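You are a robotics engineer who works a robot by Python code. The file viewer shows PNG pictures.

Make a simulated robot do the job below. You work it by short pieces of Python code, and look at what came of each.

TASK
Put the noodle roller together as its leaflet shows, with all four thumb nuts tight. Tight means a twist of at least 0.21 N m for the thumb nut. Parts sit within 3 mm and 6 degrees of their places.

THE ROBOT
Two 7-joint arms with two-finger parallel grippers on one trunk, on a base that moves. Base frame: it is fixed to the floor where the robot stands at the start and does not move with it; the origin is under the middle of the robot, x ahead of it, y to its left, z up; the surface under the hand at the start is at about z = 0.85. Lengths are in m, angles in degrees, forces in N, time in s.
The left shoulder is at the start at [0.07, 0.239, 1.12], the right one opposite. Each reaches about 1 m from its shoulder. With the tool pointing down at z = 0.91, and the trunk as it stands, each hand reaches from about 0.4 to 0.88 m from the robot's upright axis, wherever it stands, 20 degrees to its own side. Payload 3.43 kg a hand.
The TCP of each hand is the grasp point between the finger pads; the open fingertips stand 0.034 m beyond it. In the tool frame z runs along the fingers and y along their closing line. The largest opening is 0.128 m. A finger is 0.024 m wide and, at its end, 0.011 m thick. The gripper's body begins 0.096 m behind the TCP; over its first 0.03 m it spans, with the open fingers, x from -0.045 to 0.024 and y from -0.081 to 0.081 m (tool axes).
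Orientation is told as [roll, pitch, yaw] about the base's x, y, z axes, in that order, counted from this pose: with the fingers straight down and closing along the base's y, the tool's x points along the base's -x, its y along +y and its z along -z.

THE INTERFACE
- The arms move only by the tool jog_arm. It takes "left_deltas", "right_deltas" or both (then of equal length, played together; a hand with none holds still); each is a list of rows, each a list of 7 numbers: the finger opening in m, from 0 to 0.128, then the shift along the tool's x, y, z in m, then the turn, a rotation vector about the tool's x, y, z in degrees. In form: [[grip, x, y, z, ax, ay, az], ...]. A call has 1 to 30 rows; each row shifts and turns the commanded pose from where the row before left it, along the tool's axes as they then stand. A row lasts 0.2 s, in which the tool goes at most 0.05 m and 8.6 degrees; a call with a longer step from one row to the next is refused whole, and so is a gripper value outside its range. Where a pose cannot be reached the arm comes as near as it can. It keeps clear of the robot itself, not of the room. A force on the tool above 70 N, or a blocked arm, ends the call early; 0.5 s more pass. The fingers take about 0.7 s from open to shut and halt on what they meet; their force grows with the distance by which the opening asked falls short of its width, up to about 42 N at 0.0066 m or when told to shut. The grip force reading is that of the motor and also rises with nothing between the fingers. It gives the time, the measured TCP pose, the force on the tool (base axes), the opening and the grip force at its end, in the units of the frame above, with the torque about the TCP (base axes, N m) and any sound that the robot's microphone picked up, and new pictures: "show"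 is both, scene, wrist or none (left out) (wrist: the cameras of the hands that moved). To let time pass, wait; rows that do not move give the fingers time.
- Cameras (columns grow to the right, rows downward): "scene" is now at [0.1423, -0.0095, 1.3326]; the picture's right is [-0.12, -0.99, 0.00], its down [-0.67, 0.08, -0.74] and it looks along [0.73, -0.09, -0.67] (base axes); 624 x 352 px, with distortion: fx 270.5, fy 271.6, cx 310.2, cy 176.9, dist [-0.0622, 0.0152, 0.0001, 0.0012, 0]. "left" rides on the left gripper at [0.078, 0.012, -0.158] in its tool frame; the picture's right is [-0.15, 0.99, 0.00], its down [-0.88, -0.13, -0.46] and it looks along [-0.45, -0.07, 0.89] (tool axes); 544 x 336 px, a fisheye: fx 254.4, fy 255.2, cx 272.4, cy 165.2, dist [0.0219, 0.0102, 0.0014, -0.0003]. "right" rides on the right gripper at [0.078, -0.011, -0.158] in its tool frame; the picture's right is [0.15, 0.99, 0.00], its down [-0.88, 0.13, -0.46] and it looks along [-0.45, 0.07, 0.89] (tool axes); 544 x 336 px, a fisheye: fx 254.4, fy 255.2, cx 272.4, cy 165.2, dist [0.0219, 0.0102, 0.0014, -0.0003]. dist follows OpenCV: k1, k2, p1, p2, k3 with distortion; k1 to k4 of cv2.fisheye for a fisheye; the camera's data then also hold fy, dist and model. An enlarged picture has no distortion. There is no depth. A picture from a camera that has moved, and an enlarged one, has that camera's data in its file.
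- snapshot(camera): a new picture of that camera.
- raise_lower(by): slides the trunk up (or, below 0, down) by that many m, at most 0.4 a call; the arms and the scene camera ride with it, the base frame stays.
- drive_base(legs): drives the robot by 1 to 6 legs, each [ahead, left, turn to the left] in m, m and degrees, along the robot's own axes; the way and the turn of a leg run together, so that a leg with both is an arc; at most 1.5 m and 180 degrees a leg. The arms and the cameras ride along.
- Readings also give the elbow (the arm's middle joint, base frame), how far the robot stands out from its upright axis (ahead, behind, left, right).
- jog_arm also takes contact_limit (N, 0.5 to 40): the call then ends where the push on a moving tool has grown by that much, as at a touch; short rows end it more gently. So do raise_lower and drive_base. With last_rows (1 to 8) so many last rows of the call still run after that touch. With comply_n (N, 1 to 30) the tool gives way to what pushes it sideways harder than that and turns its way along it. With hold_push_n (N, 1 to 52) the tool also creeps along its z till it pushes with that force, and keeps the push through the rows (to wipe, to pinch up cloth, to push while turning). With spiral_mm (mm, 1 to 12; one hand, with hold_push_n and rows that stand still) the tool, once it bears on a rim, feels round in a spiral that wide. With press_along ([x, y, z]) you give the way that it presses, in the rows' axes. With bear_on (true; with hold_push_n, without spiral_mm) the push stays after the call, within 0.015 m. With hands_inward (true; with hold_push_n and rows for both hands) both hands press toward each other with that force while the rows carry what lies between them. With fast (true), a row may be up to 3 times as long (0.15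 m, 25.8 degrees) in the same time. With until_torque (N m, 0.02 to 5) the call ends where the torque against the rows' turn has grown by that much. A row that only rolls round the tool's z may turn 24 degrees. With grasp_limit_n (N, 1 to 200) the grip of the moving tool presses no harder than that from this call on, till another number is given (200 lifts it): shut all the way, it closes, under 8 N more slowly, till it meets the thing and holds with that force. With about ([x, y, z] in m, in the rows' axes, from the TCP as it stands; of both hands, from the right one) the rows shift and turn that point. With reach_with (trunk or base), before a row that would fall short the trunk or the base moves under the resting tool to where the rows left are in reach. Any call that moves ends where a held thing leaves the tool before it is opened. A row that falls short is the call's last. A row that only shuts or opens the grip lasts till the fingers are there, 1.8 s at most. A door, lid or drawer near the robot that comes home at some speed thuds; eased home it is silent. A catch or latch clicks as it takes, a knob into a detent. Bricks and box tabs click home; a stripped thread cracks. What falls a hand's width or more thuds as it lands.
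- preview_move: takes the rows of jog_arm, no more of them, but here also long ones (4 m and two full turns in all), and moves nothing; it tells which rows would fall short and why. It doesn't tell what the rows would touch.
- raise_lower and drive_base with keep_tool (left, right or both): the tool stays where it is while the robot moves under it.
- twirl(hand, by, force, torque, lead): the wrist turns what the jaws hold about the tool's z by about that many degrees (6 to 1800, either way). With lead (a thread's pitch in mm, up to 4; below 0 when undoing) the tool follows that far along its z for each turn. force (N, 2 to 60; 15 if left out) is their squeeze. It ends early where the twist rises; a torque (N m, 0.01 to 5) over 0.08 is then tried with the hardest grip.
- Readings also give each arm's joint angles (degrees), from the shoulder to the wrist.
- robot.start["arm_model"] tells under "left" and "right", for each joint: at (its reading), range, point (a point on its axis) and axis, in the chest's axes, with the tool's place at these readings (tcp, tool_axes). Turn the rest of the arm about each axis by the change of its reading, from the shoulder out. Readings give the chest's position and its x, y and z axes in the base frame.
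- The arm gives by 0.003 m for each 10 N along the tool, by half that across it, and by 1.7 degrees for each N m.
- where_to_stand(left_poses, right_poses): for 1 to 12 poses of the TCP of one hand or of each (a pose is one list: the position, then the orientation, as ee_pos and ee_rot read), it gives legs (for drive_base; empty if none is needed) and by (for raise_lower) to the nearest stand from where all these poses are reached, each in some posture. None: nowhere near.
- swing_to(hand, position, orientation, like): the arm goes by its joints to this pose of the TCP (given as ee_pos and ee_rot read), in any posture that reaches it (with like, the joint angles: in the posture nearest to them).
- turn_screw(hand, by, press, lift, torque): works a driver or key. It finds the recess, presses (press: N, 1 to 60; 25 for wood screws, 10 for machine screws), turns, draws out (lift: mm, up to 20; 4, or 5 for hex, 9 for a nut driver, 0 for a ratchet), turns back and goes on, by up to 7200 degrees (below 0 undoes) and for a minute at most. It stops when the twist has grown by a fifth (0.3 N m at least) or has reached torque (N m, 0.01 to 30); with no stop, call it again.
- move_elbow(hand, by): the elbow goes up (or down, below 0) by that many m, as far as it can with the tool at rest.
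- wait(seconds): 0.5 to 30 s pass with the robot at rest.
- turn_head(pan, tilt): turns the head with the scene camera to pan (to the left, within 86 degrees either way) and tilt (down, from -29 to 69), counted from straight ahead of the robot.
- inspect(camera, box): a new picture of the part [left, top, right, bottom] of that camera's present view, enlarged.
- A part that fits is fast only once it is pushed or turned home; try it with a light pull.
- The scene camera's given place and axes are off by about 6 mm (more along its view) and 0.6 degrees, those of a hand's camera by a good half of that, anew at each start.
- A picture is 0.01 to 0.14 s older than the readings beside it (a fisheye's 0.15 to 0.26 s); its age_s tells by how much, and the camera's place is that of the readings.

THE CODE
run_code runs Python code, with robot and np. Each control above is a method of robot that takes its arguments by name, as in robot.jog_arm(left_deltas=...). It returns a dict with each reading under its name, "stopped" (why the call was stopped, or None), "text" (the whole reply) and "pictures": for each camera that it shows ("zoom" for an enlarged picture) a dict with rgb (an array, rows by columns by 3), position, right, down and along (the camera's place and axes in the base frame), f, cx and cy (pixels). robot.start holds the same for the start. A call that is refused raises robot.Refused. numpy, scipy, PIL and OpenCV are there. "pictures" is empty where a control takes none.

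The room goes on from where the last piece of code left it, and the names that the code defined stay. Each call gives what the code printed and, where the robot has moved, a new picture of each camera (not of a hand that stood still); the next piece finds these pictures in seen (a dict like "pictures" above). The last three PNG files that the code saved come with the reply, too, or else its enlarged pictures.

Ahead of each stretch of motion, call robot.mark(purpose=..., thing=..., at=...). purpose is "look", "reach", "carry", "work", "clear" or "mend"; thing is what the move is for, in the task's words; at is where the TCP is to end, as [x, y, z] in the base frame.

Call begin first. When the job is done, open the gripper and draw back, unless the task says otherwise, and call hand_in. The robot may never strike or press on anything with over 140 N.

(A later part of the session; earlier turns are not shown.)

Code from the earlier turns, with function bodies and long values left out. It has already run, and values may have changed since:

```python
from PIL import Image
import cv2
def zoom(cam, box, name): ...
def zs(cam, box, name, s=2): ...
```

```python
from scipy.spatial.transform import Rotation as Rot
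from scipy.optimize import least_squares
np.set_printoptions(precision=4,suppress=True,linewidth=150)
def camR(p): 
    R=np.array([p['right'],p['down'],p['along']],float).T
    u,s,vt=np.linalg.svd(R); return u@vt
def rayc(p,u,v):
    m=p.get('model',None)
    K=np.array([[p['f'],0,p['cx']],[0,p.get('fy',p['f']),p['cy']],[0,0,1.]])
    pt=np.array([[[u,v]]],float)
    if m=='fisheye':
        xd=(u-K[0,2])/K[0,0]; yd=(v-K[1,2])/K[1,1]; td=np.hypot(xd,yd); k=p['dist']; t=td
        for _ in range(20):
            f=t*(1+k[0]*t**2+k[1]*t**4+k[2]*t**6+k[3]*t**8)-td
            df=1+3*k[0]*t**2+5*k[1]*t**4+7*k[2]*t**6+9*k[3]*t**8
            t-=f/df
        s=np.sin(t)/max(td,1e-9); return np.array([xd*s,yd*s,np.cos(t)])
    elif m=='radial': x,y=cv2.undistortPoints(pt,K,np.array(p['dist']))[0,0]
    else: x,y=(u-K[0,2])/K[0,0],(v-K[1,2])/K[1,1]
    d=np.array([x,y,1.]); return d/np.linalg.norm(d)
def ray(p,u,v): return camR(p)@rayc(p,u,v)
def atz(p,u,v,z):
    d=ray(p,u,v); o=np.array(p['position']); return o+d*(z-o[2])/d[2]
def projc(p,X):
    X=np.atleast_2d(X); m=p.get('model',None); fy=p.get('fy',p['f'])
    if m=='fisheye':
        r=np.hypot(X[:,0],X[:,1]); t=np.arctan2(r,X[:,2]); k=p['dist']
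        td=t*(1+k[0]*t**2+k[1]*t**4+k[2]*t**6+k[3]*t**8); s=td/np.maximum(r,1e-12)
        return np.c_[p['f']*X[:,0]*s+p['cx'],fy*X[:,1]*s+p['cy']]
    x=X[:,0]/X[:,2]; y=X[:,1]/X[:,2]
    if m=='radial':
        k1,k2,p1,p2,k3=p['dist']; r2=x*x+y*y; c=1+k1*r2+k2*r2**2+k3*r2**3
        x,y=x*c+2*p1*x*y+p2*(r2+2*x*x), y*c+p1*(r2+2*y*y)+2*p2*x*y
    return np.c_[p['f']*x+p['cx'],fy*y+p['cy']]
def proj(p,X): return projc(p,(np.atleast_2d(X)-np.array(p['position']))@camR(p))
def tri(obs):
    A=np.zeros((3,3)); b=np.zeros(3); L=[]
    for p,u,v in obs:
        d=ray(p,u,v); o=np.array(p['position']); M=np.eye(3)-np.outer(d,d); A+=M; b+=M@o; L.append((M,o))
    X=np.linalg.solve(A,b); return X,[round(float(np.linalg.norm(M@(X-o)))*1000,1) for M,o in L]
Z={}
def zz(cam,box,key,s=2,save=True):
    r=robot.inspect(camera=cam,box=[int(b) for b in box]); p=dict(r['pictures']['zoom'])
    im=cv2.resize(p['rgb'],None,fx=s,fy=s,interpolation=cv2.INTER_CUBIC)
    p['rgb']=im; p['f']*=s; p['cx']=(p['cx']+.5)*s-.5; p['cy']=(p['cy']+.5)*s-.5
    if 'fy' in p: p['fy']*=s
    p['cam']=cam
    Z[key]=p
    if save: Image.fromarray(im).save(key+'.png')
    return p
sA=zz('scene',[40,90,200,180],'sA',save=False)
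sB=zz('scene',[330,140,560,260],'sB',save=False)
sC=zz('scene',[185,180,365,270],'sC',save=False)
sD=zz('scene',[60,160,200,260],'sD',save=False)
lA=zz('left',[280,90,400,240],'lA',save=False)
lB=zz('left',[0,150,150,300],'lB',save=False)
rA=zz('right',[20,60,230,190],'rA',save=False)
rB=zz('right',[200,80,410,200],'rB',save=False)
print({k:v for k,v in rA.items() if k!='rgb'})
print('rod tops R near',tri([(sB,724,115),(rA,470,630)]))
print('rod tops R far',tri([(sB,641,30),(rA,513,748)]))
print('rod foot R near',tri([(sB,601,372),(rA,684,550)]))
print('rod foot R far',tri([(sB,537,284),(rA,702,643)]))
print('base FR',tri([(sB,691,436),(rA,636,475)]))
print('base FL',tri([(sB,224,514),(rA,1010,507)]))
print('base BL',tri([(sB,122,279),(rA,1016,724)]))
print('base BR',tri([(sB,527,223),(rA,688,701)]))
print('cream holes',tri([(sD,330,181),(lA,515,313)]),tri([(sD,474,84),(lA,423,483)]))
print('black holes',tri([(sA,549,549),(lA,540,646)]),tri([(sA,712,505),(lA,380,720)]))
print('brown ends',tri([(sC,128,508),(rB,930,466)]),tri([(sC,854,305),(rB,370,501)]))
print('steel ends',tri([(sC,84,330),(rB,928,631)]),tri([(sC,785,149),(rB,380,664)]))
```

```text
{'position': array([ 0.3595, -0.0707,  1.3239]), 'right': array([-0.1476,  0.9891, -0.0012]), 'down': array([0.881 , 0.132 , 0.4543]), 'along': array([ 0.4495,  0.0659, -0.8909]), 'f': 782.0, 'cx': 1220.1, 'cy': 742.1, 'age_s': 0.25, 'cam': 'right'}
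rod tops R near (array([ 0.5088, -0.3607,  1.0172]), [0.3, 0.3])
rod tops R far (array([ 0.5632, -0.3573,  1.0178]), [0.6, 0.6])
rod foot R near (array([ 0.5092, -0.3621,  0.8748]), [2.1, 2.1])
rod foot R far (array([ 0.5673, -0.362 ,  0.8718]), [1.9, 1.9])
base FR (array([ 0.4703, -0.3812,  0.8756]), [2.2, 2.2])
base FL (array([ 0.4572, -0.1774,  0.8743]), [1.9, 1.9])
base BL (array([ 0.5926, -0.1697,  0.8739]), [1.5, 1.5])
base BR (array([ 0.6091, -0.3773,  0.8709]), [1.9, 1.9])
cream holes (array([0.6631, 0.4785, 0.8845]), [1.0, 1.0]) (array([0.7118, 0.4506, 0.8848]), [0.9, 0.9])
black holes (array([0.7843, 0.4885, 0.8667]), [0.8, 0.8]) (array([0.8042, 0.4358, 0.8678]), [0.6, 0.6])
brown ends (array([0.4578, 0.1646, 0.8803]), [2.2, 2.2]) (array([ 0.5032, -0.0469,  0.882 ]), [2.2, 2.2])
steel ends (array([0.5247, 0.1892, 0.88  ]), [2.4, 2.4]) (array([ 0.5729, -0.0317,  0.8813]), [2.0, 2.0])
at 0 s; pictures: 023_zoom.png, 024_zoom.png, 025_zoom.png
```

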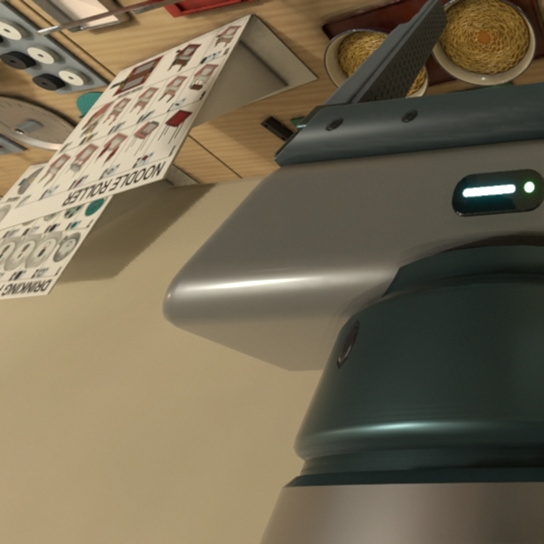

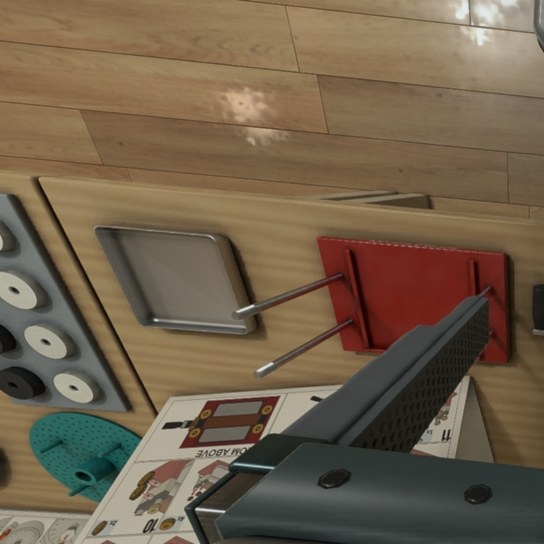

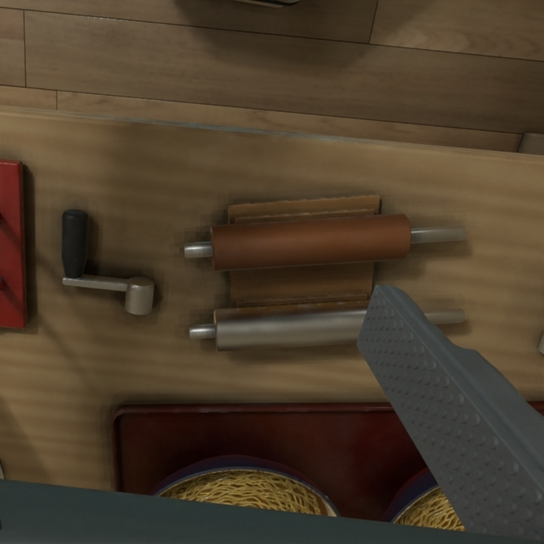

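```python
S0=robot.start['pictures']['scene']; L0=robot.start['pictures']['left']; R0=robot.start['pictures']['right']
for n,u,v,z in [('nut1',303,362,.872),('nut2',395,294,.872),('nut3',623,272,.872),('nut4',772,226,.872),('sl1',310,405,.872),('sl2',531,272,.872),('sl3',703,293,.872),('sl4',235,450,.858),('gear1',513,358,.866),('gear2',645,372,.866),('cap',492,236,.874),
  ('red1 bl',948,304,.85),('red1 br',1123,267,.85),('red2 br',1154,213,.85),('board FR',770,452,.85),('board BR',908,224,.857),('board BL',400,250,.857),('table BL',185,258,.85),('table B',1200,166,.85)]:
    print(n,atz(sA,u,v,z))
print('black2',atz(lB,530,245,.86),atz(lB,580,280,.86))
print('leaflet bottom',atz(lB,503,28,.85),atz(lB,242,140,.85),atz(lB,635,157,.85))
print('leaflet bottom',atz(sB,197,235,.85),atz(sB,851,64,.85),atz(sB,45,36,.85))
zl=zz('scene',[345,35,505,175],'zl',save=False)
print('leaflet top',tri([(zl,262,126),(lB,326,359)]),tri([(zl,933,34),(lB,0,452)]))
print('tray',[atz(sB,u,v,.865) for u,v in [(748,205),(975,175),(1163,340),(912,382)]])
print('tray',tri([(sB,752,206),(rA,497,657)]),tri([(sB,973,177),(rA,287,648)]),tri([(sB,1158,338),(rA,191,456)]),tri([(sB,914,379),(rA,431,471)]))
print('table front',[atz(S0,u,v,.85) for u,v in [(10,312),(300,270),(550,220)]])
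print('table back',[atz(S0,u,v,.85) for u,v in [(63,123),(200,105),(350,89)]])
print('crank',tri([(sC,932,235),(rB,282,560)]),tri([(sC,1135,335),(rB,150,424)]),tri([(sC,1113,191),(rB,127,563)]))
```

```text
nut1 [0.9257 0.6436 0.872 ]
nut2 [0.9795 0.6322 0.872 ]
nut3 [0.9872 0.5386 0.872 ]
nut4 [1.0228 0.4862 0.872 ]
sl1 [0.8909 0.6234 0.872 ]
sl2 [0.9923 0.5802 0.872 ]
sl3 [0.9638 0.4954 0.872 ]
sl4 [0.8824 0.6561 0.858 ]
gear1 [0.9282 0.5633 0.866 ]
gear2 [0.9099 0.502  0.866 ]
cap [1.0249 0.6102 0.874 ]
red1 bl [0.9791 0.4023 0.85  ]
red1 br [1.0036 0.3287 0.85  ]
red2 br [1.0555 0.3251 0.85  ]
board FR [0.8661 0.4425 0.85  ]
board BR [1.0455 0.4371 0.857 ]
board BL [1.0489 0.6707 0.857 ]
table BL [1.0667 0.7798 0.85  ]
table B [1.103  0.3119 0.85  ]
black2 [ 0.9296 -0.3991  0.86  ] [ 1.0055 -0.3723  0.86  ]
leaflet bottom [ 0.6274 -0.237   0.85  ] [ 0.7195 -0.6519  0.85  ] [ 0.8142 -0.1885  0.85  ]
leaflet bottom [ 0.6424 -0.2252  0.85  ] [ 0.7401 -0.6489  0.85  ] [ 0.8256 -0.1837  0.85  ]
leaflet top (array([ 0.7735, -0.1887,  1.119 ]), [0.4, 0.4]) (array([ 0.8588, -0.5874,  1.1196]), [5.1, 5.1])
tray [array([ 0.6148, -0.5015,  0.865 ]), array([ 0.6226, -0.6319,  0.865 ]), array([ 0.5046, -0.637 ,  0.865 ]), array([ 0.495 , -0.5064,  0.865 ])]
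tray (array([ 0.5845, -0.4698,  0.8932]), [2.5, 2.5]) (array([ 0.604 , -0.6051,  0.8806]), [2.4, 2.4]) (array([ 0.4954, -0.616 ,  0.8777]), [1.6, 1.6]) (array([ 0.4831, -0.4869,  0.8818]), [2.5, 2.5])
table front [array([0.3789, 0.5017, 0.85  ]), array([ 0.4058, -0.0228,  0.85  ]), array([ 0.4519, -0.6133,  0.85  ])]
table back [array([1.0605, 0.7743, 0.85  ]), array([1.1207, 0.2924, 0.85  ]), array([ 1.184 , -0.3054,  0.85  ])]
crank (array([ 0.5371, -0.0773,  0.8715]), [1.5, 1.5]) (array([ 0.4892, -0.1346,  0.8706]), [1.3, 1.3]) (array([ 0.5469, -0.1398,  0.8737]), [1.6, 1.6])
at 0 s; pictures: 026_zoom.png
```

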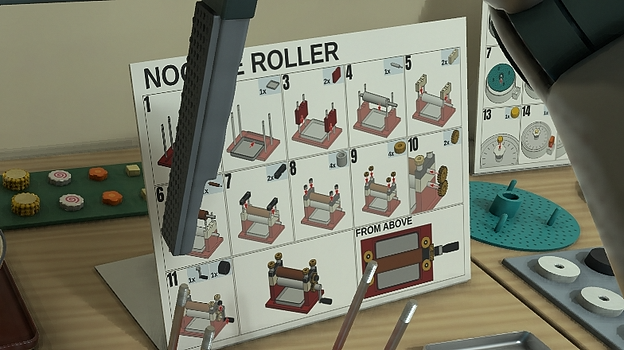

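```python
import time
print([m for m in dir(robot) if not m.startswith('_')])
zz('right',[200,0,460,110],'a')
zz('left',[60,0,260,90],'b')
for z in (0.0,0.15,0.3): print(z,atz(R0,305,31,z),atz(R0,262,18,z),atz(R0,340,22,z),atz(R0,364,3,z))
print('wall foot',atz(R0,430,5,0),atz(R0,422,85,0))
r=robot.where_to_stand(left_poses=[[0.98,0.63,0.9,0,0,0],[1.02,0.49,0.9,0,0,0],[0.51,-0.36,1.05,0,0,0],[0.565,-0.36,1.05,0,0,0],[0.99,0.365,0.92,0,0,-72]])
print(r['text'])
```

```text
['Refused', 'start']
0.0 [0.2661 0.0773 0.    ] [ 0.2349 -0.1426  0.    ] [0.1831 0.2438 0.    ] [0.0527 0.3494 0.    ]
0.15 [0.2767 0.0606 0.15  ] [ 0.249  -0.1344  0.15  ] [0.2031 0.2082 0.15  ] [0.0875 0.3018 0.15  ]
0.3 [0.2873 0.0438 0.3   ] [ 0.2631 -0.1263  0.3   ] [0.2231 0.1725 0.3   ] [0.1222 0.2542 0.3   ]
wall foot [-0.0616  0.7297  0.    ] [0.3932 0.7975 0.    ]
legs: [[0.3, 0.15, 0.0], [0.0, 0.0, -60.0]]
by: 0.0
at 0 s; pictures: scene, a.png, b.png
```

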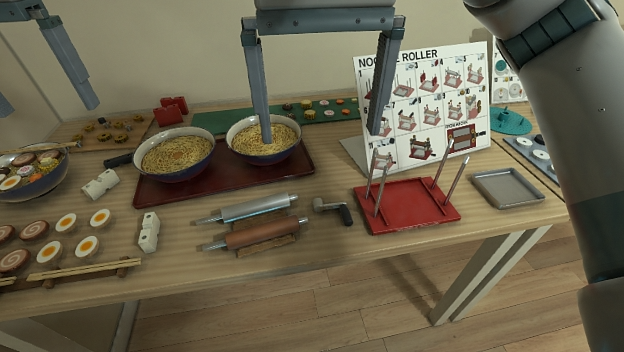

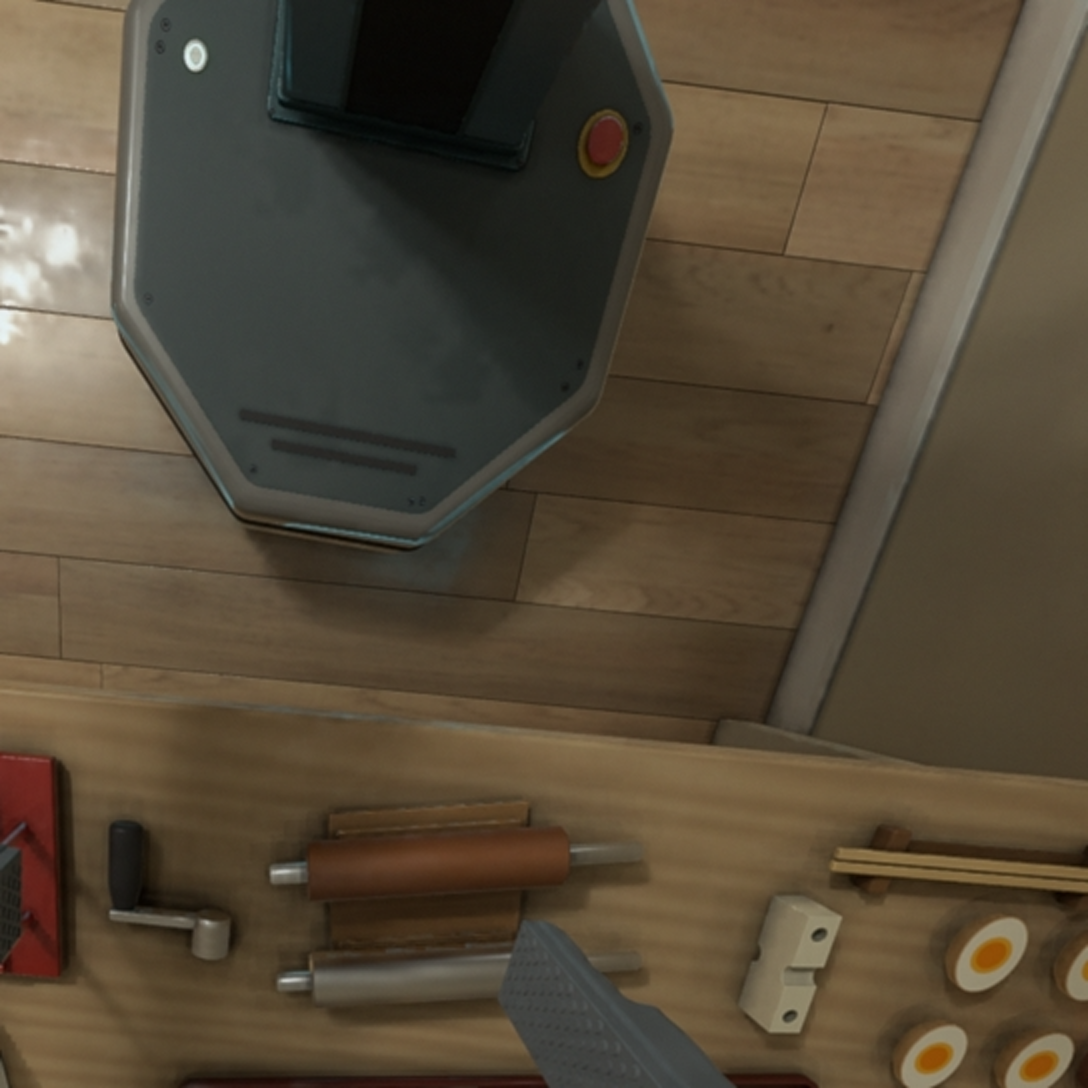

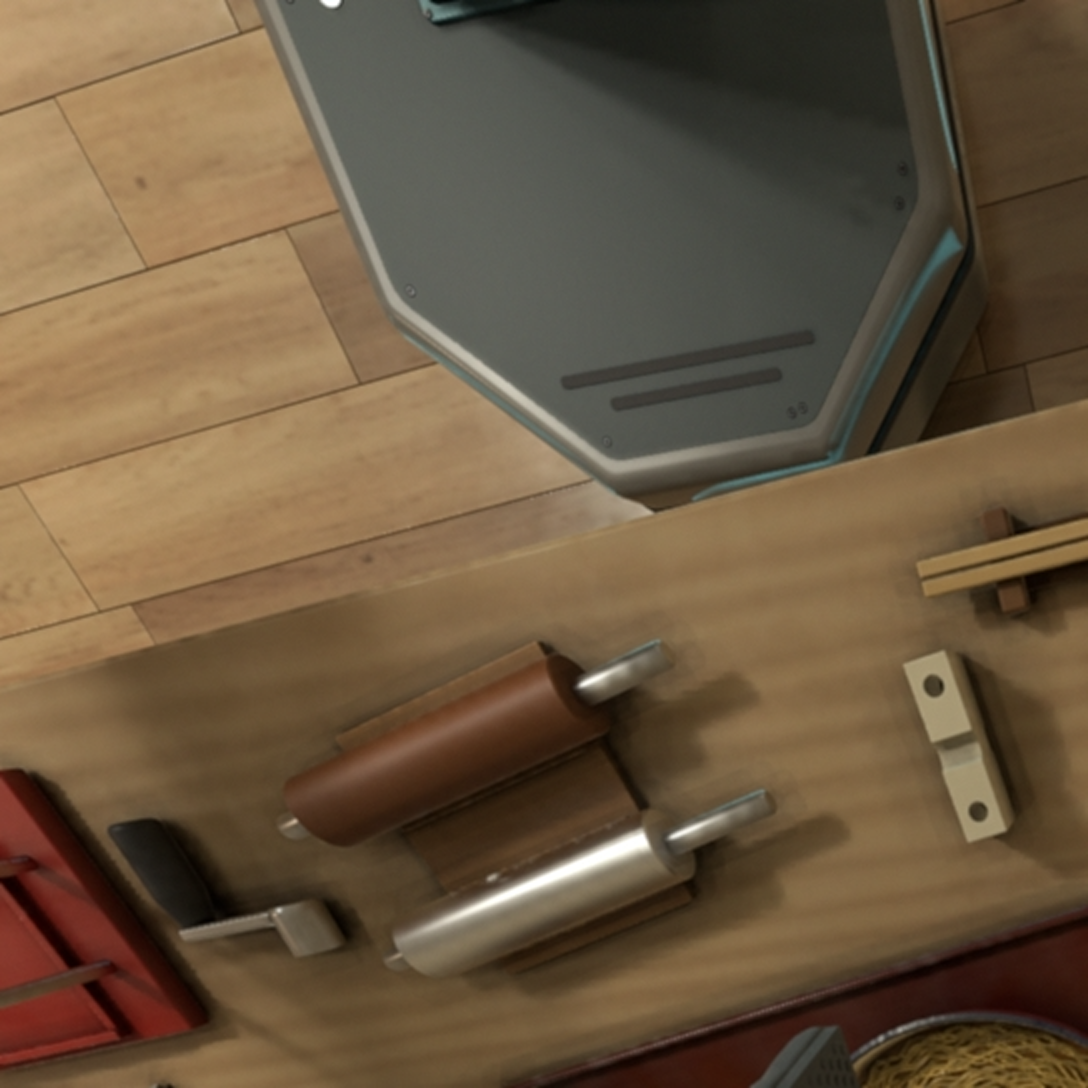

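```python
a=Z['a'];b=Z['b']
print('screw',tri([(a,148,299),(b,411,291)]),tri([(a,254,469),(b,607,441)]),tri([(a,195,55),(b,332,-3)]))
print('col',tri([(a,270,118),(b,428,22)]))
zb=tri([(a,148,299),(b,411,291)])[0][2]
for u,v in [(270,118),(525,168),(113,310),(240,520),(420,545),(595,410),(670,130)]: print(atz(a,u,v,zb))
print('leg',atz(a,722,720,0),atz(a,715,742,0), 'wall',atz(a,1025,0,0),atz(a,765,720,0),atz(a,1088,30,0.08),atz(a,815,735,0.08))
print('right leg foot',atz(S0,432,324,0),atz(S0,450,322,0),atz(S0,428,316,0))
print('right leg top',[atz(S0,488,240,z) for z in (0.7,0.75,0.8)])
print('table edge',atz(a,0,692,.85),atz(a,1088,780,.85))
print('cream1',tri([(a,820,934),(b,934,685)]),tri([(a,790,1017),(b,978,811)]),tri([(sD,737,530),(b,934,685)]),tri([(sD,770,387),(b,978,811)]))
```

```text
screw (array([ 0.1024, -0.2286,  0.2808]), [4.7, 4.7]) (array([ 0.2316, -0.0993,  0.2797]), [4.6, 4.6]) (array([-0.0798, -0.2007,  0.2762]), [3.2, 3.2])
col (array([-0.0449, -0.1234,  0.2916]), [5.4, 5.4])
[-0.0434 -0.1255  0.2808]
[-0.0456  0.1258  0.2808]
[ 0.1212 -0.2651  0.2808]
[ 0.2869 -0.1096  0.2808]
[0.2808 0.1005 0.2808]
[0.1285 0.2582 0.2808]
[-0.0918  0.2554  0.2808]
leg [0.4271 0.6877 0.    ] [0.4614 0.6905 0.    ] wall [-0.3763  0.7074  0.    ] [0.4169 0.7564 0.    ] [-0.3213  0.7419  0.08  ] [0.4228 0.7916 0.08  ]
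right leg foot [ 0.5166 -0.6299  0.    ] [ 0.5126 -0.7186  0.    ] [ 0.5537 -0.6266  0.    ]
right leg top [array([ 0.5084, -0.5619,  0.7   ]), array([ 0.4795, -0.5183,  0.75  ]), array([ 0.4505, -0.4746,  0.8   ])]
table edge [ 0.4301 -0.2125  0.85  ] [0.3838 0.4312 0.85  ]
cream1 (array([0.4876, 0.2853, 0.8918]), [1.2, 1.2]) (array([0.543 , 0.2926, 0.8923]), [1.5, 1.5]) (array([0.4878, 0.2836, 0.8883]), [1.9, 1.9]) (array([0.5431, 0.2913, 0.888 ]), [1.4, 1.4])
at 0 s; pictures: none, as the robot has not moved
```

```python
AM=robot.start['arm_model']
R0T=np.diag([-1.,1,-1])
def rpy2R(r): return Rot.from_euler('xyz',r,degrees=True).as_matrix()@R0T
def R2rpy(R): return Rot.from_matrix(R@R0T.T).as_euler('xyz',degrees=True)
def rodr(a,t):
    K=np.array([[0,-a[2],a[1]],[a[2],0,-a[0]],[-a[1],a[0],0]]); return np.eye(3)+np.sin(t)*K+(1-np.cos(t))*K@K
MM={h:dict(at=np.array(AM[h]['at']),P=np.array(AM[h]['point']),A=np.array([np.array(x)/np.linalg.norm(x) for x in AM[h]['axis']]),tcp=np.array(AM[h]['tcp']),T=np.array(AM[h]['tool_axes']).T,rng=np.array(AM[h]['range'])) for h in ('left','right')}
def fk(h,q,jac=False):
    m=MM[h]; R=np.eye(3); t=np.zeros(3); pts=[]; ax=[]
    for i in range(7):
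        pts.append(R@m['P'][i]+t); ax.append(R@m['A'][i])
        Ri=rodr(m['A'][i],np.radians(q[i]-m['at'][i])); t=t+R@(m['P'][i]-Ri@m['P'][i]); R=R@Ri
    p=R@m['tcp']+t; Rt=R@m['T']; pts=np.array(pts); ax=np.array(ax)
    if jac: return p,Rt,pts,np.r_[np.cross(ax,p-pts).T,ax.T]
    return p,Rt,pts
def Rz(d): return rodr([0,0,1],np.radians(d))
def tochest(st,p,R):
    Q=Rz(st[2]); return Q.T@(np.array(p)-[st[0],st[1],st[3]]),Q.T@R
def ik(h,st,p,R,q0,margin=3,it=80):
    pc,Rc=tochest(st,p,R); q=np.array(q0,float); lo=MM[h]['rng'][:,0]+margin; hi=MM[h]['rng'][:,1]-margin
    for _ in range(it):
        x,Rt,pts,J=fk(h,q,True); e=np.r_[pc-x,0.3*Rot.from_matrix(Rc@Rt.T).as_rotvec()]; J[3:]*=0.3
        n=np.linalg.norm(e)
        if n<2e-4: break
        if n>0.08: e*=0.08/n
        fr=np.ones(7,bool)
        for k in range(3):
            Jf=J*fr; dq=np.degrees(Jf.T@np.linalg.solve(Jf@Jf.T+1e-4*np.eye(6),e))
            bad=((q<=lo)&(dq<0))|((q>=hi)&(dq>0))
            if not bad.any(): break
            fr&=~bad
        q=np.clip(q+dq,lo,hi)
    W=pts@Rz(st[2]).T+[st[0],st[1],st[3]]
    return q,n,W
qL=np.array(robot.start['left_joint angles']); qR=np.array(robot.start['right_joint angles'])
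for h,q in (('left',qL),('right',qR)):
    print(fk(h,np.zeros(7))[2], fk(h,np.zeros(7))[0], fk(h,np.zeros(7))[1])
T=[('nut2',[.98,.632,.9]),('cap',[1.025,.61,.9]),('nut4',[1.02,.486,.9]),('red2',[1.05,.36,.92]),('RN',[.51,-.36,1.08]),('RF',[.565,-.36,1.08]),('LN',[.5,-.19,1.08]),('Rlow',[.535,-.36,.93])]
for st in [(0.25,0.15,-45,1.2),(0.28,0.15,-45,1.2),(0.28,0.12,-45,1.2),(0.28,0.15,-60,1.2),(0.28,0.1,-30,1.2),(0.25,0.15,-60,1.2)]:
    print(st)
    for n,p in T:
        q,e,W=ik('left',st,p,rpy2R([0,0,0]),qL)
        print('  ',n,round(e*1000,1),q.round(0),W[3].round(2),round(np.linalg.norm(W[5]-W[1]),3))
```

```text
[[ 0.0657  0.1622  0.0008]
 [ 0.0657  0.2384  0.0008]
 [ 0.0663  0.2386 -0.1277]
 [ 0.1001  0.2388 -0.4275]
 [ 0.068   0.239  -0.5353]
 [ 0.0689  0.2392 -0.7641]
 [ 0.0692  0.2392 -0.8191]] [ 0.0699  0.2394 -1.0001] [[-1.     -0.      0.0039]
 [-0.      1.      0.001 ]
 [-0.0039  0.001  -1.    ]]
[[ 0.0657 -0.1644  0.0005]
 [ 0.0657 -0.2405  0.0004]
 [ 0.0661 -0.2404 -0.1281]
 [ 0.0999 -0.2402 -0.4279]
 [ 0.0676 -0.24   -0.5357]
 [ 0.0685 -0.2398 -0.7646]
 [ 0.0687 -0.2398 -0.8196]] [ 0.0695 -0.2396 -1.0006] [[-1.      0.      0.0038]
 [ 0.      1.      0.0009]
 [-0.0038  0.001  -1.    ]]
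(0.25, 0.15, -45, 1.2)
   nut2 0.0 [ -47.   60.   70.   80.   66. -104.    6.] [0.65 0.64 1.07] 0.632
   cap 0.0 [-57.  69.  66.  73.  77. -94.   9.] [0.69 0.63 1.12] 0.657
   nut4 0.1 [ -26.   65.   48.   88.   65. -108.   24.] [0.71 0.59 1.05] 0.598
   red2 0.0 [ -1.  98. -18.  89.  99. -72.  42.] [0.79 0.55 1.25] 0.593
   RN 259.7 [-63. 144.  76. 122. 107. -54. 128.] [0.86 0.2  1.36] 0.433
   RF 237.1 [-63. 144.  75. 118. 107. -56. 124.] [0.86 0.2  1.36] 0.455
   LN 153.1 [-63. 144.  81. 132. 109. -64. 138.] [0.86 0.2  1.36] 0.38
   Rlow 280.8 [-63. 144.  61. 125.  98. -42. 128.] [0.86 0.2  1.35] 0.42
(0.28, 0.15, -45, 1.2)
   nut2 0.0 [ -53.   57.   73.   86.   69. -104.    8.] [0.65 0.65 1.07] 0.607
   cap 0.0 [-57.  65.  69.  80.  75. -96.  11.] [0.69 0.64 1.11] 0.632
   nut4 0.1 [ -32.   62.   53.   95.   67. -109.   26.] [0.72 0.6  1.04] 0.571
   red2 0.1 [ 29.  98. -44.  96.  95. -75.  46.] [0.8  0.57 1.24] 0.564
   RN 273.2 [-63. 144.  77. 124. 107. -53. 130.] [0.89 0.2  1.36] 0.422
   RF 249.0 [-63. 144.  75. 121. 107. -55. 126.] [0.89 0.2  1.36] 0.443
   LN 169.8 [-63. 144.  82. 134. 109. -62. 140.] [0.89 0.2  1.36] 0.367
   Rlow 293.6 [-63. 144.  61. 127.  97. -42. 130.] [0.89 0.2  1.35] 0.409
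(0.28, 0.12, -45, 1.2)
   nut2 0.0 [ -52.   57.   75.   81.   67. -104.    3.] [0.65 0.62 1.06] 0.626
   cap 0.0 [ -46.   62.   69.   75.   66. -103.    4.] [0.69 0.6  1.07] 0.648
   nut4 0.0 [ -34.   61.   57.   92.   66. -109.   22.] [0.71 0.58 1.04] 0.582
   red2 0.2 [  3. 108. -35.  95. 108. -59.  39.] [0.8  0.52 1.32] 0.569
   RN 252.7 [-63. 144.  77. 126. 107. -54. 132.] [0.89 0.17 1.36] 0.415
   RF 227.7 [-63. 144.  76. 122. 107. -57. 127.] [0.89 0.17 1.36] 0.436
   LN 153.0 [-63. 144.  83. 136. 110. -64. 143.] [0.89 0.17 1.36] 0.355
   Rlow 272.9 [-63. 144.  61. 128.  97. -43. 132.] [0.89 0.17 1.35] 0.401
(0.28, 0.15, -60, 1.2)
   nut2 0.0 [ -63.   41.   91.   81.   66. -105.   -1.] [0.65 0.6  1.06] 0.627
   cap 0.0 [ -63.   47.   87.   76.   68. -102.    1.] [0.69 0.59 1.08] 0.647
   nut4 0.0 [ -56.   48.   80.   94.   68. -108.   20.] [0.7  0.57 1.05] 0.574
   red2 0.0 [  8. 123. -69.  99. 136. -37.  20.] [0.83 0.41 1.41] 0.553
   RN 166.5 [-63. 144.  75. 118. 108. -63. 138.] [0.88 0.04 1.36] 0.455
   RF 137.8 [-63. 144.  73. 114. 109. -66. 134.] [0.88 0.04 1.36] 0.477
   LN 85.6 [-63. 144.  81. 133. 110. -71. 154.] [0.88 0.04 1.36] 0.373
   Rlow 186.0 [-63. 144.  57. 122.  99. -48. 138.] [0.88 0.04 1.35] 0.437
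(0.28, 0.1, -30, 1.2)
   nut2 0.0 [ -17.   69.   38.   78.   66. -104.    5.] [0.65 0.63 1.07] 0.638
   cap 0.0 [   2.   72.   18.   71.   66. -102.    5.] [0.69 0.61 1.08] 0.664
   nut4 0.0 [-31.  99.  10.  86. 100. -70.  28.] [0.72 0.61 1.25] 0.606
   red2 0.0 [-49. 116.  20.  87. 111. -61.  37.] [0.79 0.52 1.31] 0.602
   RN 925.1 [ 38. 144. -15. 141. 109.  13. 131.] [0.41 0.6  1.48] 0.329
   RF 315.4 [-63. 144.  78. 129. 107. -49. 120.] [0.85 0.31 1.36] 0.399
   LN 401.3 [-63. 144. 109. 136.  98. -75. 158.] [0.84 0.31 1.38] 0.361
   Rlow 357.3 [-63. 144.  65. 134.  96. -39. 124.] [0.86 0.31 1.36] 0.367
(0.25, 0.15, -60, 1.2)
   nut2 0.0 [ -63.   45.   89.   75.   66. -103.   -2.] [0.65 0.59 1.07] 0.649
   cap 0.0 [ -62.   52.   86.   69.   67. -101.   -1.] [0.69 0.57 1.09] 0.67
   nut4 0.1 [ -54.   51.   79.   88.   67. -107.   18.] [0.7  0.56 1.05] 0.601
   red2 0.0 [ 42. 115. -77.  92. 110. -59.  34.] [0.79 0.5  1.32] 0.582
   RN 150.5 [-63. 144.  74. 116. 108. -65. 136.] [0.85 0.04 1.36] 0.467
   RF 123.4 [-63. 144.  72. 112. 109. -68. 131.] [0.85 0.04 1.36] 0.49
   LN 65.5 [-63. 144.  80. 131. 110. -73. 152.] [0.85 0.04 1.36] 0.384
   Rlow 170.9 [-63. 144.  56. 120. 100. -48. 136.] [0.85 0.04 1.35] 0.448
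at 0 s; pictures: none, as the robot has not moved
```

```python
rng=np.random.default_rng(0)
def ikall(h,st,p,R,n=25):
    out=[]; lo,hi=MM[h]['rng'].T
    for i in range(n):
        q0=lo+(hi-lo)*(0.15+0.7*rng.random(7))
        q,e,W=ik(h,st,p,R,q0,it=50)
        if e<1e-3:
            mg=min((q-lo).min(),(hi-q).min()); out.append((mg,q,W))
    out.sort(key=lambda x:-x[0]); return out
t0=time.time()
T=[('nut2',[.98,.632,.9]),('cap',[1.025,.61,.9]),('RN',[.51,-.36,1.08]),('RF',[.565,-.36,1.08]),('LN',[.5,-.19,1.08]),('Rlow',[.535,-.36,.93])]
for st in [(0.25,0.15,-45,1.25),(0.25,0.12,-35,1.25),(0.25,0.17,-55,1.25)]:
    print(st)
    for n,p in T:
        o=ikall('left',st,p,rpy2R([0,0,0]),20)
        print('  ',n,len(o))
        for mg,q,W in o[:2]: print('       ',round(mg),q.round(0),W[3].round(2),round(np.linalg.norm(W[5]-W[1]),3))
print(time.time()-t0)
```

```text
(0.25, 0.15, -45, 1.25)
   nut2 13
        38 [ 35. 109. -87.  78. 124. -49.   1.] [0.71 0.61 1.34] 0.639
        35 [100.  50. 112.  78.  76.  63. 102.] [0.89 0.34 1.28] 0.639
   cap 16
        38 [ 88.  46. 109.  71.  86.  73. 108.] [0.89 0.31 1.23] 0.664
        37 [ 90.  47. 110.  71.  83.  71. 109.] [0.89 0.32 1.24] 0.664
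   RN 13
        16 [ 98.  -7. -91.  78. -81.  90. -50.] [ 0.7  -0.08  1.31] 0.637
        16 [ 96.  -7. -88.  78.  96. -93. 130.] [ 0.7  -0.08  1.3 ] 0.637
   RF 13
        20 [ 98.  -3. -91.  77. -82.  90. -56.] [ 0.73 -0.06  1.31] 0.643
        20 [ 94.  -3. -86.  77. -86.  94. -55.] [ 0.73 -0.07  1.29] 0.643
   LN 7
        28 [101.   8. -90. 116. -80.  87. -28.] [ 0.78 -0.01  1.33] 0.468
        20 [102.   8. -91. 116. 101. -85. 152.] [ 0.78 -0.    1.34] 0.468
   Rlow 12
        18 [ 81.  -5. -91.  77. -98.  88. -53.] [ 0.71 -0.07  1.19] 0.642
        18 [ 82.  -5. -93.  77.  83. -86. 127.] [ 0.71 -0.07  1.19] 0.642
(0.25, 0.12, -35, 1.25)
   nut2 15
        49 [ 55.  98. -83.  73. 103. -65.   7.] [0.67 0.64 1.27] 0.656
        37 [ 90.  38. 110.  73. -96. -71. -75.] [0.87 0.33 1.24] 0.655
   cap 12
        36 [  90.   91. -111.   65.   99.  -71.    7.] [0.7  0.62 1.24] 0.682
        26 [100.  42. 121.  65.  64.  61. 117.] [0.86 0.36 1.29] 0.682
   RN 7
        8 [ 98. -15. -89.  76.  97. -91. 127.] [ 0.69 -0.07  1.31] 0.645
        8 [100. -15. -92.  76. 101. -88. 126.] [ 0.68 -0.07  1.32] 0.645
   RF 12
        11 [  89.  -12.  -78.   74.   86. -101.  121.] [ 0.71 -0.06  1.25] 0.653
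        11 [ 89. -12. -78.  74. -94. 101. -59.] [ 0.71 -0.06  1.25] 0.653
   LN 9
        24 [102.   1. -90. 114. 101. -85. 148.] [0.77 0.01 1.34] 0.476
        22 [ 116.   -1. -103.  114.  110.  -68.  143.] [0.74 0.02 1.43] 0.476
   Rlow 9
        9 [  72.  -14.  -81.   75. -110.   98.  -59.] [ 0.68 -0.06  1.13] 0.65
        4 [  60.  -18.  -65.   75. -129.  111.  -67.] [ 0.64 -0.05  1.06] 0.65
(0.25, 0.17, -55, 1.25)
   nut2 15
        38 [ 84.  59. 109.  79.  90.  75.  97.] [0.91 0.31 1.22] 0.636
        35 [ 77.  57. 109.  79. -85. -80. -83.] [0.91 0.31 1.2 ] 0.635
   cap 14
        39 [124.  64. 108.  72.  54.  51. 114.] [0.89 0.37 1.33] 0.659
        35 [-26. 112. -79.  72.  23.  41. 131.] [0.85 0.44 1.37] 0.659
   RN 14
        26 [ 99.   4. -93.  84. -81.  89. -46.] [ 0.72 -0.1   1.32] 0.617
        26 [ 99.   4. -93.  84. -81.  89. -46.] [ 0.72 -0.1   1.32] 0.617
   RF 10
        30 [ 105.    7. -103.   82.  106.  -82.  127.] [ 0.74 -0.07  1.35] 0.622
        30 [ 106.    7. -105.   82.  108.  -80.  126.] [ 0.74 -0.07  1.37] 0.622
   LN 5
        24 [ 121.   13. -114.  120.  -69.   63.  -30.] [ 0.75 -0.01  1.46] 0.448
        24 [102.  17. -93. 120. -79.  85. -23.] [ 0.8  -0.03  1.34] 0.448
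   Rlow 7
        23 [ 78.   6. -85.  83.  78. -92. 131.] [ 0.73 -0.09  1.16] 0.621
        20 [ 75.   5. -82.  83.  75. -95. 130.] [ 0.73 -0.08  1.15] 0.621
7.681543588638306
at 0 s; pictures: none, as the robot has not moved
```

```python
sT=zz('scene',[460,160,564,218],'sT')
sP=zz('scene',[350,172,468,240],'sP')
rT=zz('right',[25,80,100,155],'rT')
```

```text
at 0 s; pictures: sT.png, sP.png, rT.png
```

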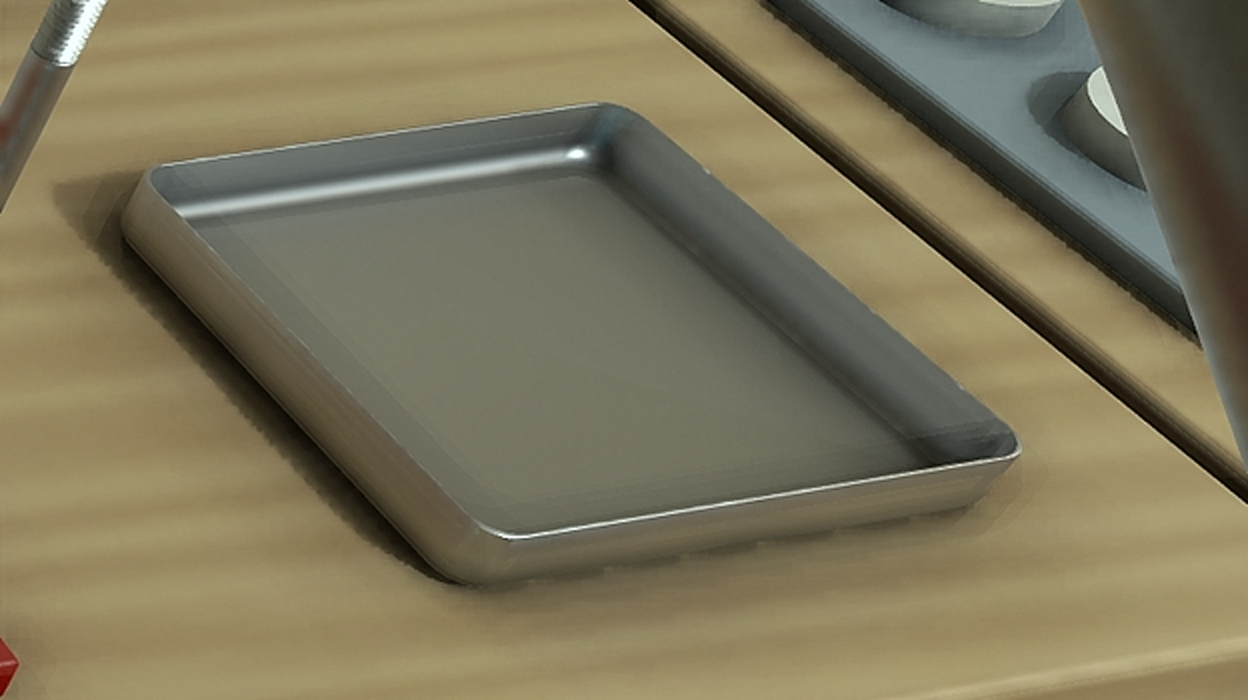

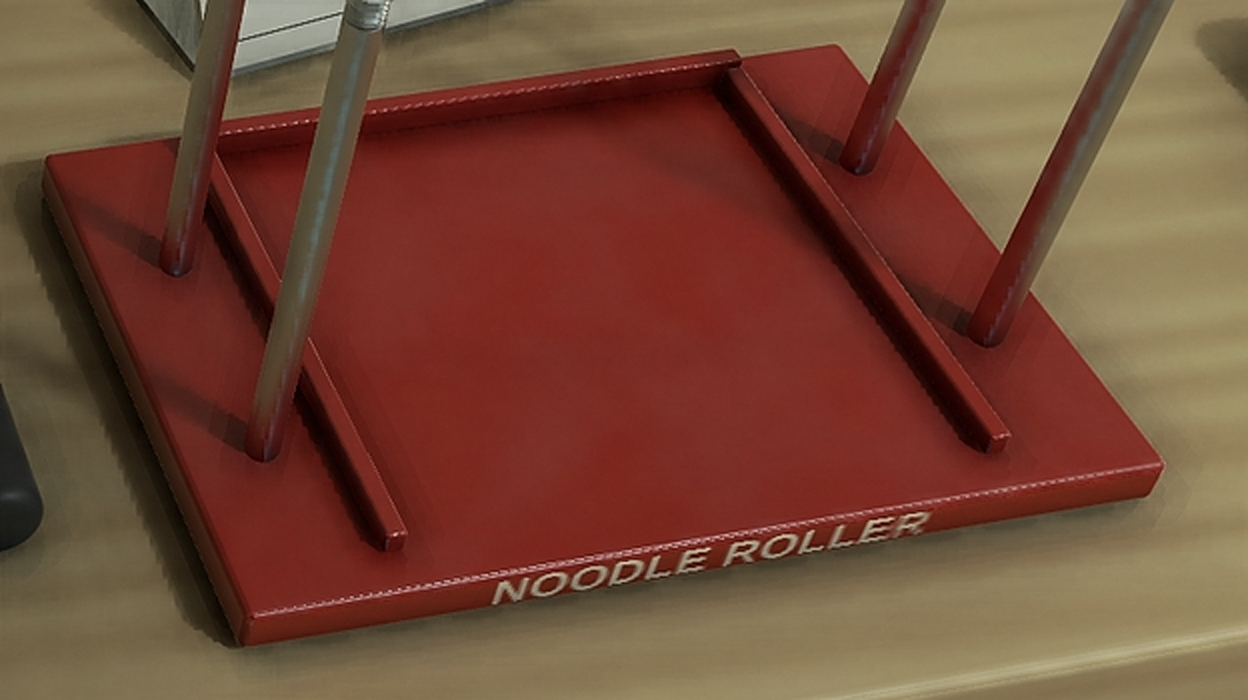

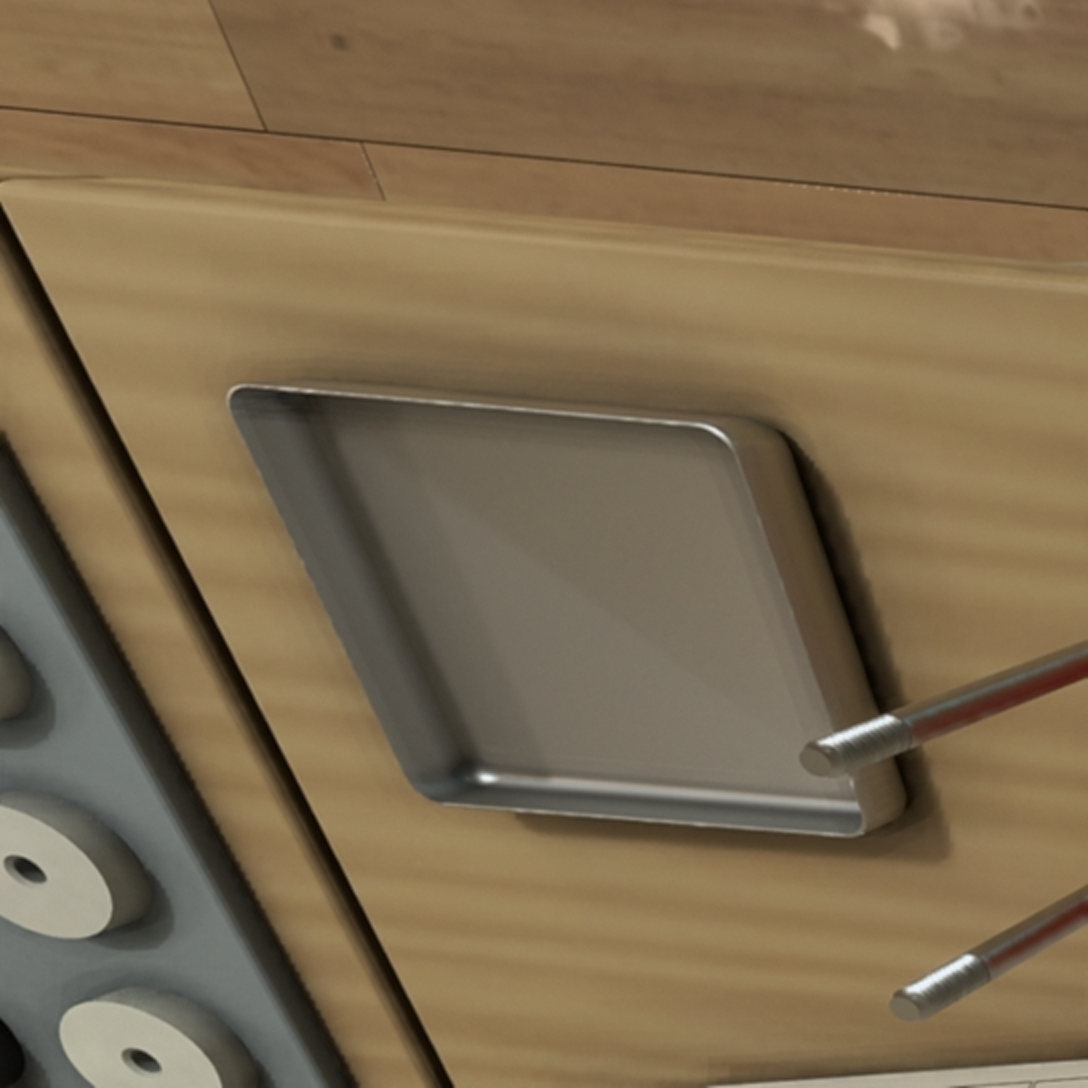

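```python
def line2(p,a,b,z): return atz(p,*a,z)[:2],atz(p,*b,z)[:2]
def isect(l1,l2):
    A=np.array([l1[1]-l1[0],l2[0]-l2[1]]).T; t=np.linalg.solve(A,l2[0]-l1[0]); return l1[0]+t[0]*(l1[1]-l1[0])
def rect(p,ls,z):
    L=[line2(p,a,b,z) for a,b in ls]; C=np.array([isect(L[i],L[(i+1)%4]) for i in range(4)])
    print(C.round(4).tolist(),'sides',[round(np.linalg.norm(C[i]-C[(i+1)%4])*1000,1) for i in range(4)],'ang',[round(np.degrees(np.arctan2(*(l[1]-l[0])[::-1])),1) for l in L],C.mean(0)); return C
for z in (.868,.875,.88):
    rect(sT,[((520,539),(1000,459)),((1005,422),(640,115)),((590,102),(170,164)),((153,187),(475,518))],z)
    rect(rT,[((700,424),(260,386)),((232,412),(410,778)),((450,804),(835,835)),((838,740),(736,452))],z)
for z in (.862,.872):
    print(z)
    rect(sP,[((250,615),(1160,464)),((1164,462),(836,45)),((830,44),(50,155)),((46,158),(244,615))],z)
    print('rail in front',atz(sP,406,535,z+.006),atz(sP,989,437,z+.006),'in back',atz(sP,218,153,z+.006),atz(sP,727,70,z+.006))
    print('rods',[atz(sP,u,v,z) for u,v in [(176,265),(262,450),(857,163),(987,334)]])
```

```text
[[0.5028, -0.6374], [0.6214, -0.6287], [0.6111, -0.4979], [0.4932, -0.5062]] sides [np.float64(118.9), np.float64(131.2), np.float64(118.2), np.float64(131.5)] ang [np.float64(-85.8), np.float64(4.2), np.float64(94.5), np.float64(-176.0)] [ 0.5571 -0.5675]
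[[0.4958, -0.6281], [0.6134, -0.6209], [0.6057, -0.4914], [0.4876, -0.4984]] sides [np.float64(117.8), np.float64(129.7), np.float64(118.2), np.float64(130.0)] ang [np.float64(-86.4), np.float64(3.5), np.float64(93.4), np.float64(-176.6)] [ 0.5506 -0.5597]
[[0.4973, -0.6279], [0.6142, -0.6194], [0.6041, -0.4905], [0.4879, -0.4987]] sides [np.float64(117.1), np.float64(129.2), np.float64(116.4), np.float64(129.5)] ang [np.float64(-85.8), np.float64(4.2), np.float64(94.5), np.float64(-176.0)] [ 0.5509 -0.5591]
[[0.4937, -0.6196], [0.6095, -0.6124], [0.6019, -0.4849], [0.4857, -0.4918]] sides [np.float64(116.0), np.float64(127.7), np.float64(116.4), np.float64(128.0)] ang [np.float64(-86.4), np.float64(3.5), np.float64(93.4), np.float64(-176.6)] [ 0.5477 -0.5522]
[[0.4935, -0.6212], [0.609, -0.6127], [0.599, -0.4853], [0.4842, -0.4934]] sides [np.float64(115.8), np.float64(127.8), np.float64(115.2), np.float64(128.1)] ang [np.float64(-85.8), np.float64(4.2), np.float64(94.5), np.float64(-176.0)] [ 0.5464 -0.5531]
[[0.4922, -0.6134], [0.6067, -0.6064], [0.5992, -0.4803], [0.4843, -0.4871]] sides [np.float64(114.7), np.float64(126.3), np.float64(115.1), np.float64(126.6)] ang [np.float64(-86.4), np.float64(3.5), np.float64(93.4), np.float64(-176.6)] [ 0.5456 -0.5468]
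0.862
[[0.4802, -0.396], [0.6195, -0.386], [0.6039, -0.1752], [0.4653, -0.1837]] sides [np.float64(139.7), np.float64(211.3), np.float64(138.8), np.float64(212.8)] ang [np.float64(-86.0), np.float64(4.1), np.float64(94.2), np.float64(-176.5)] [ 0.5422 -0.2852]
rail in front [ 0.4772 -0.2214  0.868 ] [ 0.4874 -0.3568  0.868 ] in back [ 0.5938 -0.2149  0.868 ] [ 0.6072 -0.3499  0.868 ]
rods [array([ 0.5643, -0.197 ,  0.862 ]), array([ 0.5078, -0.2005,  0.862 ]), array([ 0.5773, -0.3717,  0.862 ]), array([ 0.5207, -0.3758,  0.862 ])]
0.872
[[0.473, -0.3878], [0.6094, -0.378], [0.5941, -0.1717], [0.4585, -0.18]] sides [np.float64(136.7), np.float64(206.9), np.float64(135.9), np.float64(208.3)] ang [np.float64(-86.0), np.float64(4.1), np.float64(94.2), np.float64(-176.5)] [ 0.5337 -0.2794]
rail in front [ 0.47   -0.2169  0.878 ] [ 0.48   -0.3494  0.878 ] in back [ 0.5841 -0.2105  0.878 ] [ 0.5972 -0.3426  0.878 ]
rods [array([ 0.5554, -0.193 ,  0.872 ]), array([ 0.5001, -0.1965,  0.872 ]), array([ 0.5681, -0.364 ,  0.872 ]), array([ 0.5126, -0.3681,  0.872 ])]
at 0 s; pictures: none, as the robot has not moved
```

```python
from scipy.spatial.transform import Slerp
ST=dict(robot.start)
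LOG=[]
def upd(r):
    for k,v in r.items():
        if k not in('pictures',): ST[k]=v
    return r
def pose(h): return np.array(ST[h+'_ee_pos'],float),rpy2R(ST[h+'_ee_rot'])
GR={'left':0.128,'right':0.128}
def asR(r): 
    r=np.asarray(r,float); return r if r.shape==(3,3) else rpy2R(r)
def plan(h,wps,speed=0.04,rs=7.5,grip=None,blend=0.06,start=None,ease=True,gfrac=(0.0,0.7)):
    """wps: list of (pos, rot or None). Smooth path with rounded corners -> list of (grip,p,R)"""
    p0,R0_=start if start is not None else pose(h)
    P=[p0]; Rs=[R0_]
    for w in wps:
        P.append(np.array(w[0],float)); Rs.append(Rs[-1] if w[1] is None else asR(w[1]))
    n=len(P); L=[]
    for i in range(n-1):
        a=np.degrees(np.linalg.norm(Rot.from_matrix(Rs[i].T@Rs[i+1]).as_rotvec()))
        L.append(max(np.linalg.norm(P[i+1]-P[i])/speed,a/rs,1e-6))
    S=np.r_[0,np.cumsum(L)]; sl=Slerp(S,Rot.from_matrix(np.array(Rs))); PA=np.array(P)
    lin=lambda s: np.array([np.interp(s,S,PA[:,k]) for k in range(3)])
    def at(s):
        for i in range(1,n-1):
            d0=np.linalg.norm(P[i]-P[i-1]); d1=np.linalg.norm(P[i+1]-P[i])
            if d0<1e-6 or d1<1e-6: continue
            b0=min(blend,0.45*d0)/d0*L[i-1]; b1=min(blend,0.45*d1)/d1*L[i]
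            if S[i]-b0<s<S[i]+b1:
                t=(s-(S[i]-b0))/b0/2 if s<S[i] else .5+(s-S[i])/b1/2
                return (1-t)**2*lin(S[i]-b0)+2*t*(1-t)*P[i]+t*t*lin(S[i]+b1)
        return lin(s)
    tot=S[-1]
    if ease:
        N=max(2,int(np.ceil(tot+1.5))); w=np.ones(N); w[0]=.45; w[-1]=.3
        if N>3: w[-2]=.75
    else:
        N=max(1,int(np.ceil(tot-1e-6))); w=np.ones(N)
    ss=np.minimum(np.cumsum(w)/w.sum()*tot,tot)
    g0=GR[h]; g1=g0 if grip is None else grip
    out=[]
    for s in ss:
        f=np.clip((s/tot-gfrac[0])/(gfrac[1]-gfrac[0]),0,1)
        out.append((g0+(g1-g0)*f,at(s),sl(s).as_matrix()))
    return (p0,R0_),out
def torows(start,out):
    p,R=start; rows=[]
    for g,q,Q in out:
        rows.append([float(np.clip(g,0,.128))]+[float(x) for x in R.T@(q-p)]+[float(x) for x in np.degrees(Rot.from_matrix(R.T@Q).as_rotvec())]); p,R=q,Q
    return rows
def rep(h,r=None):
    print(h,'t',ST['clock'],'pos',ST[h+'_ee_pos'],'rot',ST[h+'_ee_rot'],'F',ST[h+'_force'],'T',ST[h+'_ft_torque'],'open',ST[h+'_opening'],'gf',ST[h+'_gripper_force'],'\n   q',ST[h+'_joint angles'],'elbow',ST[h+'_elbow'],'stopped',ST['stopped'])
    if r is not None:
        ex=[l for l in r['text'].split('\n') if not l.startswith(('left_','right_','clock','trunk','robot x','stands','chest','head'))]
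        if ex: print('   TEXT:',ex)
def jog(h,rows,quiet=False,**kw):
    r=upd(robot.jog_arm(**{h+'_deltas':rows},**kw)); GR[h]=rows[-1][0]
    if not quiet: rep(h,r)
    return r
def go(h,wps,speed=0.04,rs=7.5,grip=None,blend=0.06,pv=False,ease=True,gfrac=(0,.7),hold=0,quiet=False,**kw):
    s,out=plan(h,wps,speed,rs,grip,blend,ease=ease,gfrac=gfrac); rows=torows(s,out)
    rows+= [[rows[-1][0],0,0,0,0,0,0]]*hold
    if pv:
        r=robot.preview_move(**{h+'_deltas':rows[:30]}); print(len(rows),r['text']); return r
    for i in range(0,len(rows),30):
        r=jog(h,rows[i:i+30],quiet=quiet,**kw)
        if r['stopped']: break
    return r
def grip(h,g,n=1,**kw): return jog(h,[[g,0,0,0,0,0,0]]*n,**kw)
def mark(p,t,at): robot.mark(purpose=p,thing=t,at=[float(x) for x in at])
go('right',[([0.44,-0.33,1.14],[0,0,-45]),([0.488,-0.56,1.06],[0,0,-86]),([0.49,-0.562,0.89],None)],pv=True)
go('right',[([0.44,-0.33,1.14],[0,0,-45]),([0.49,-0.562,0.92],[0,0,-86]),([0.35,-0.5,0.93],None),([0.35,-0.29,0.93],None),([0.48,-0.285,0.90],None)],pv=True,speed=.05)
```

```text
19 every row is in reach
24 right hand would fall short: row 19, 20 (row 19: joint 4 at its end (1 is at the shoulder); short by 0.01 m and 0.0 degrees; another posture of the arm reaches the last pose; with reach_with the robot looks for a place from which the rows are in reach)
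at 0 s; pictures: scene
```

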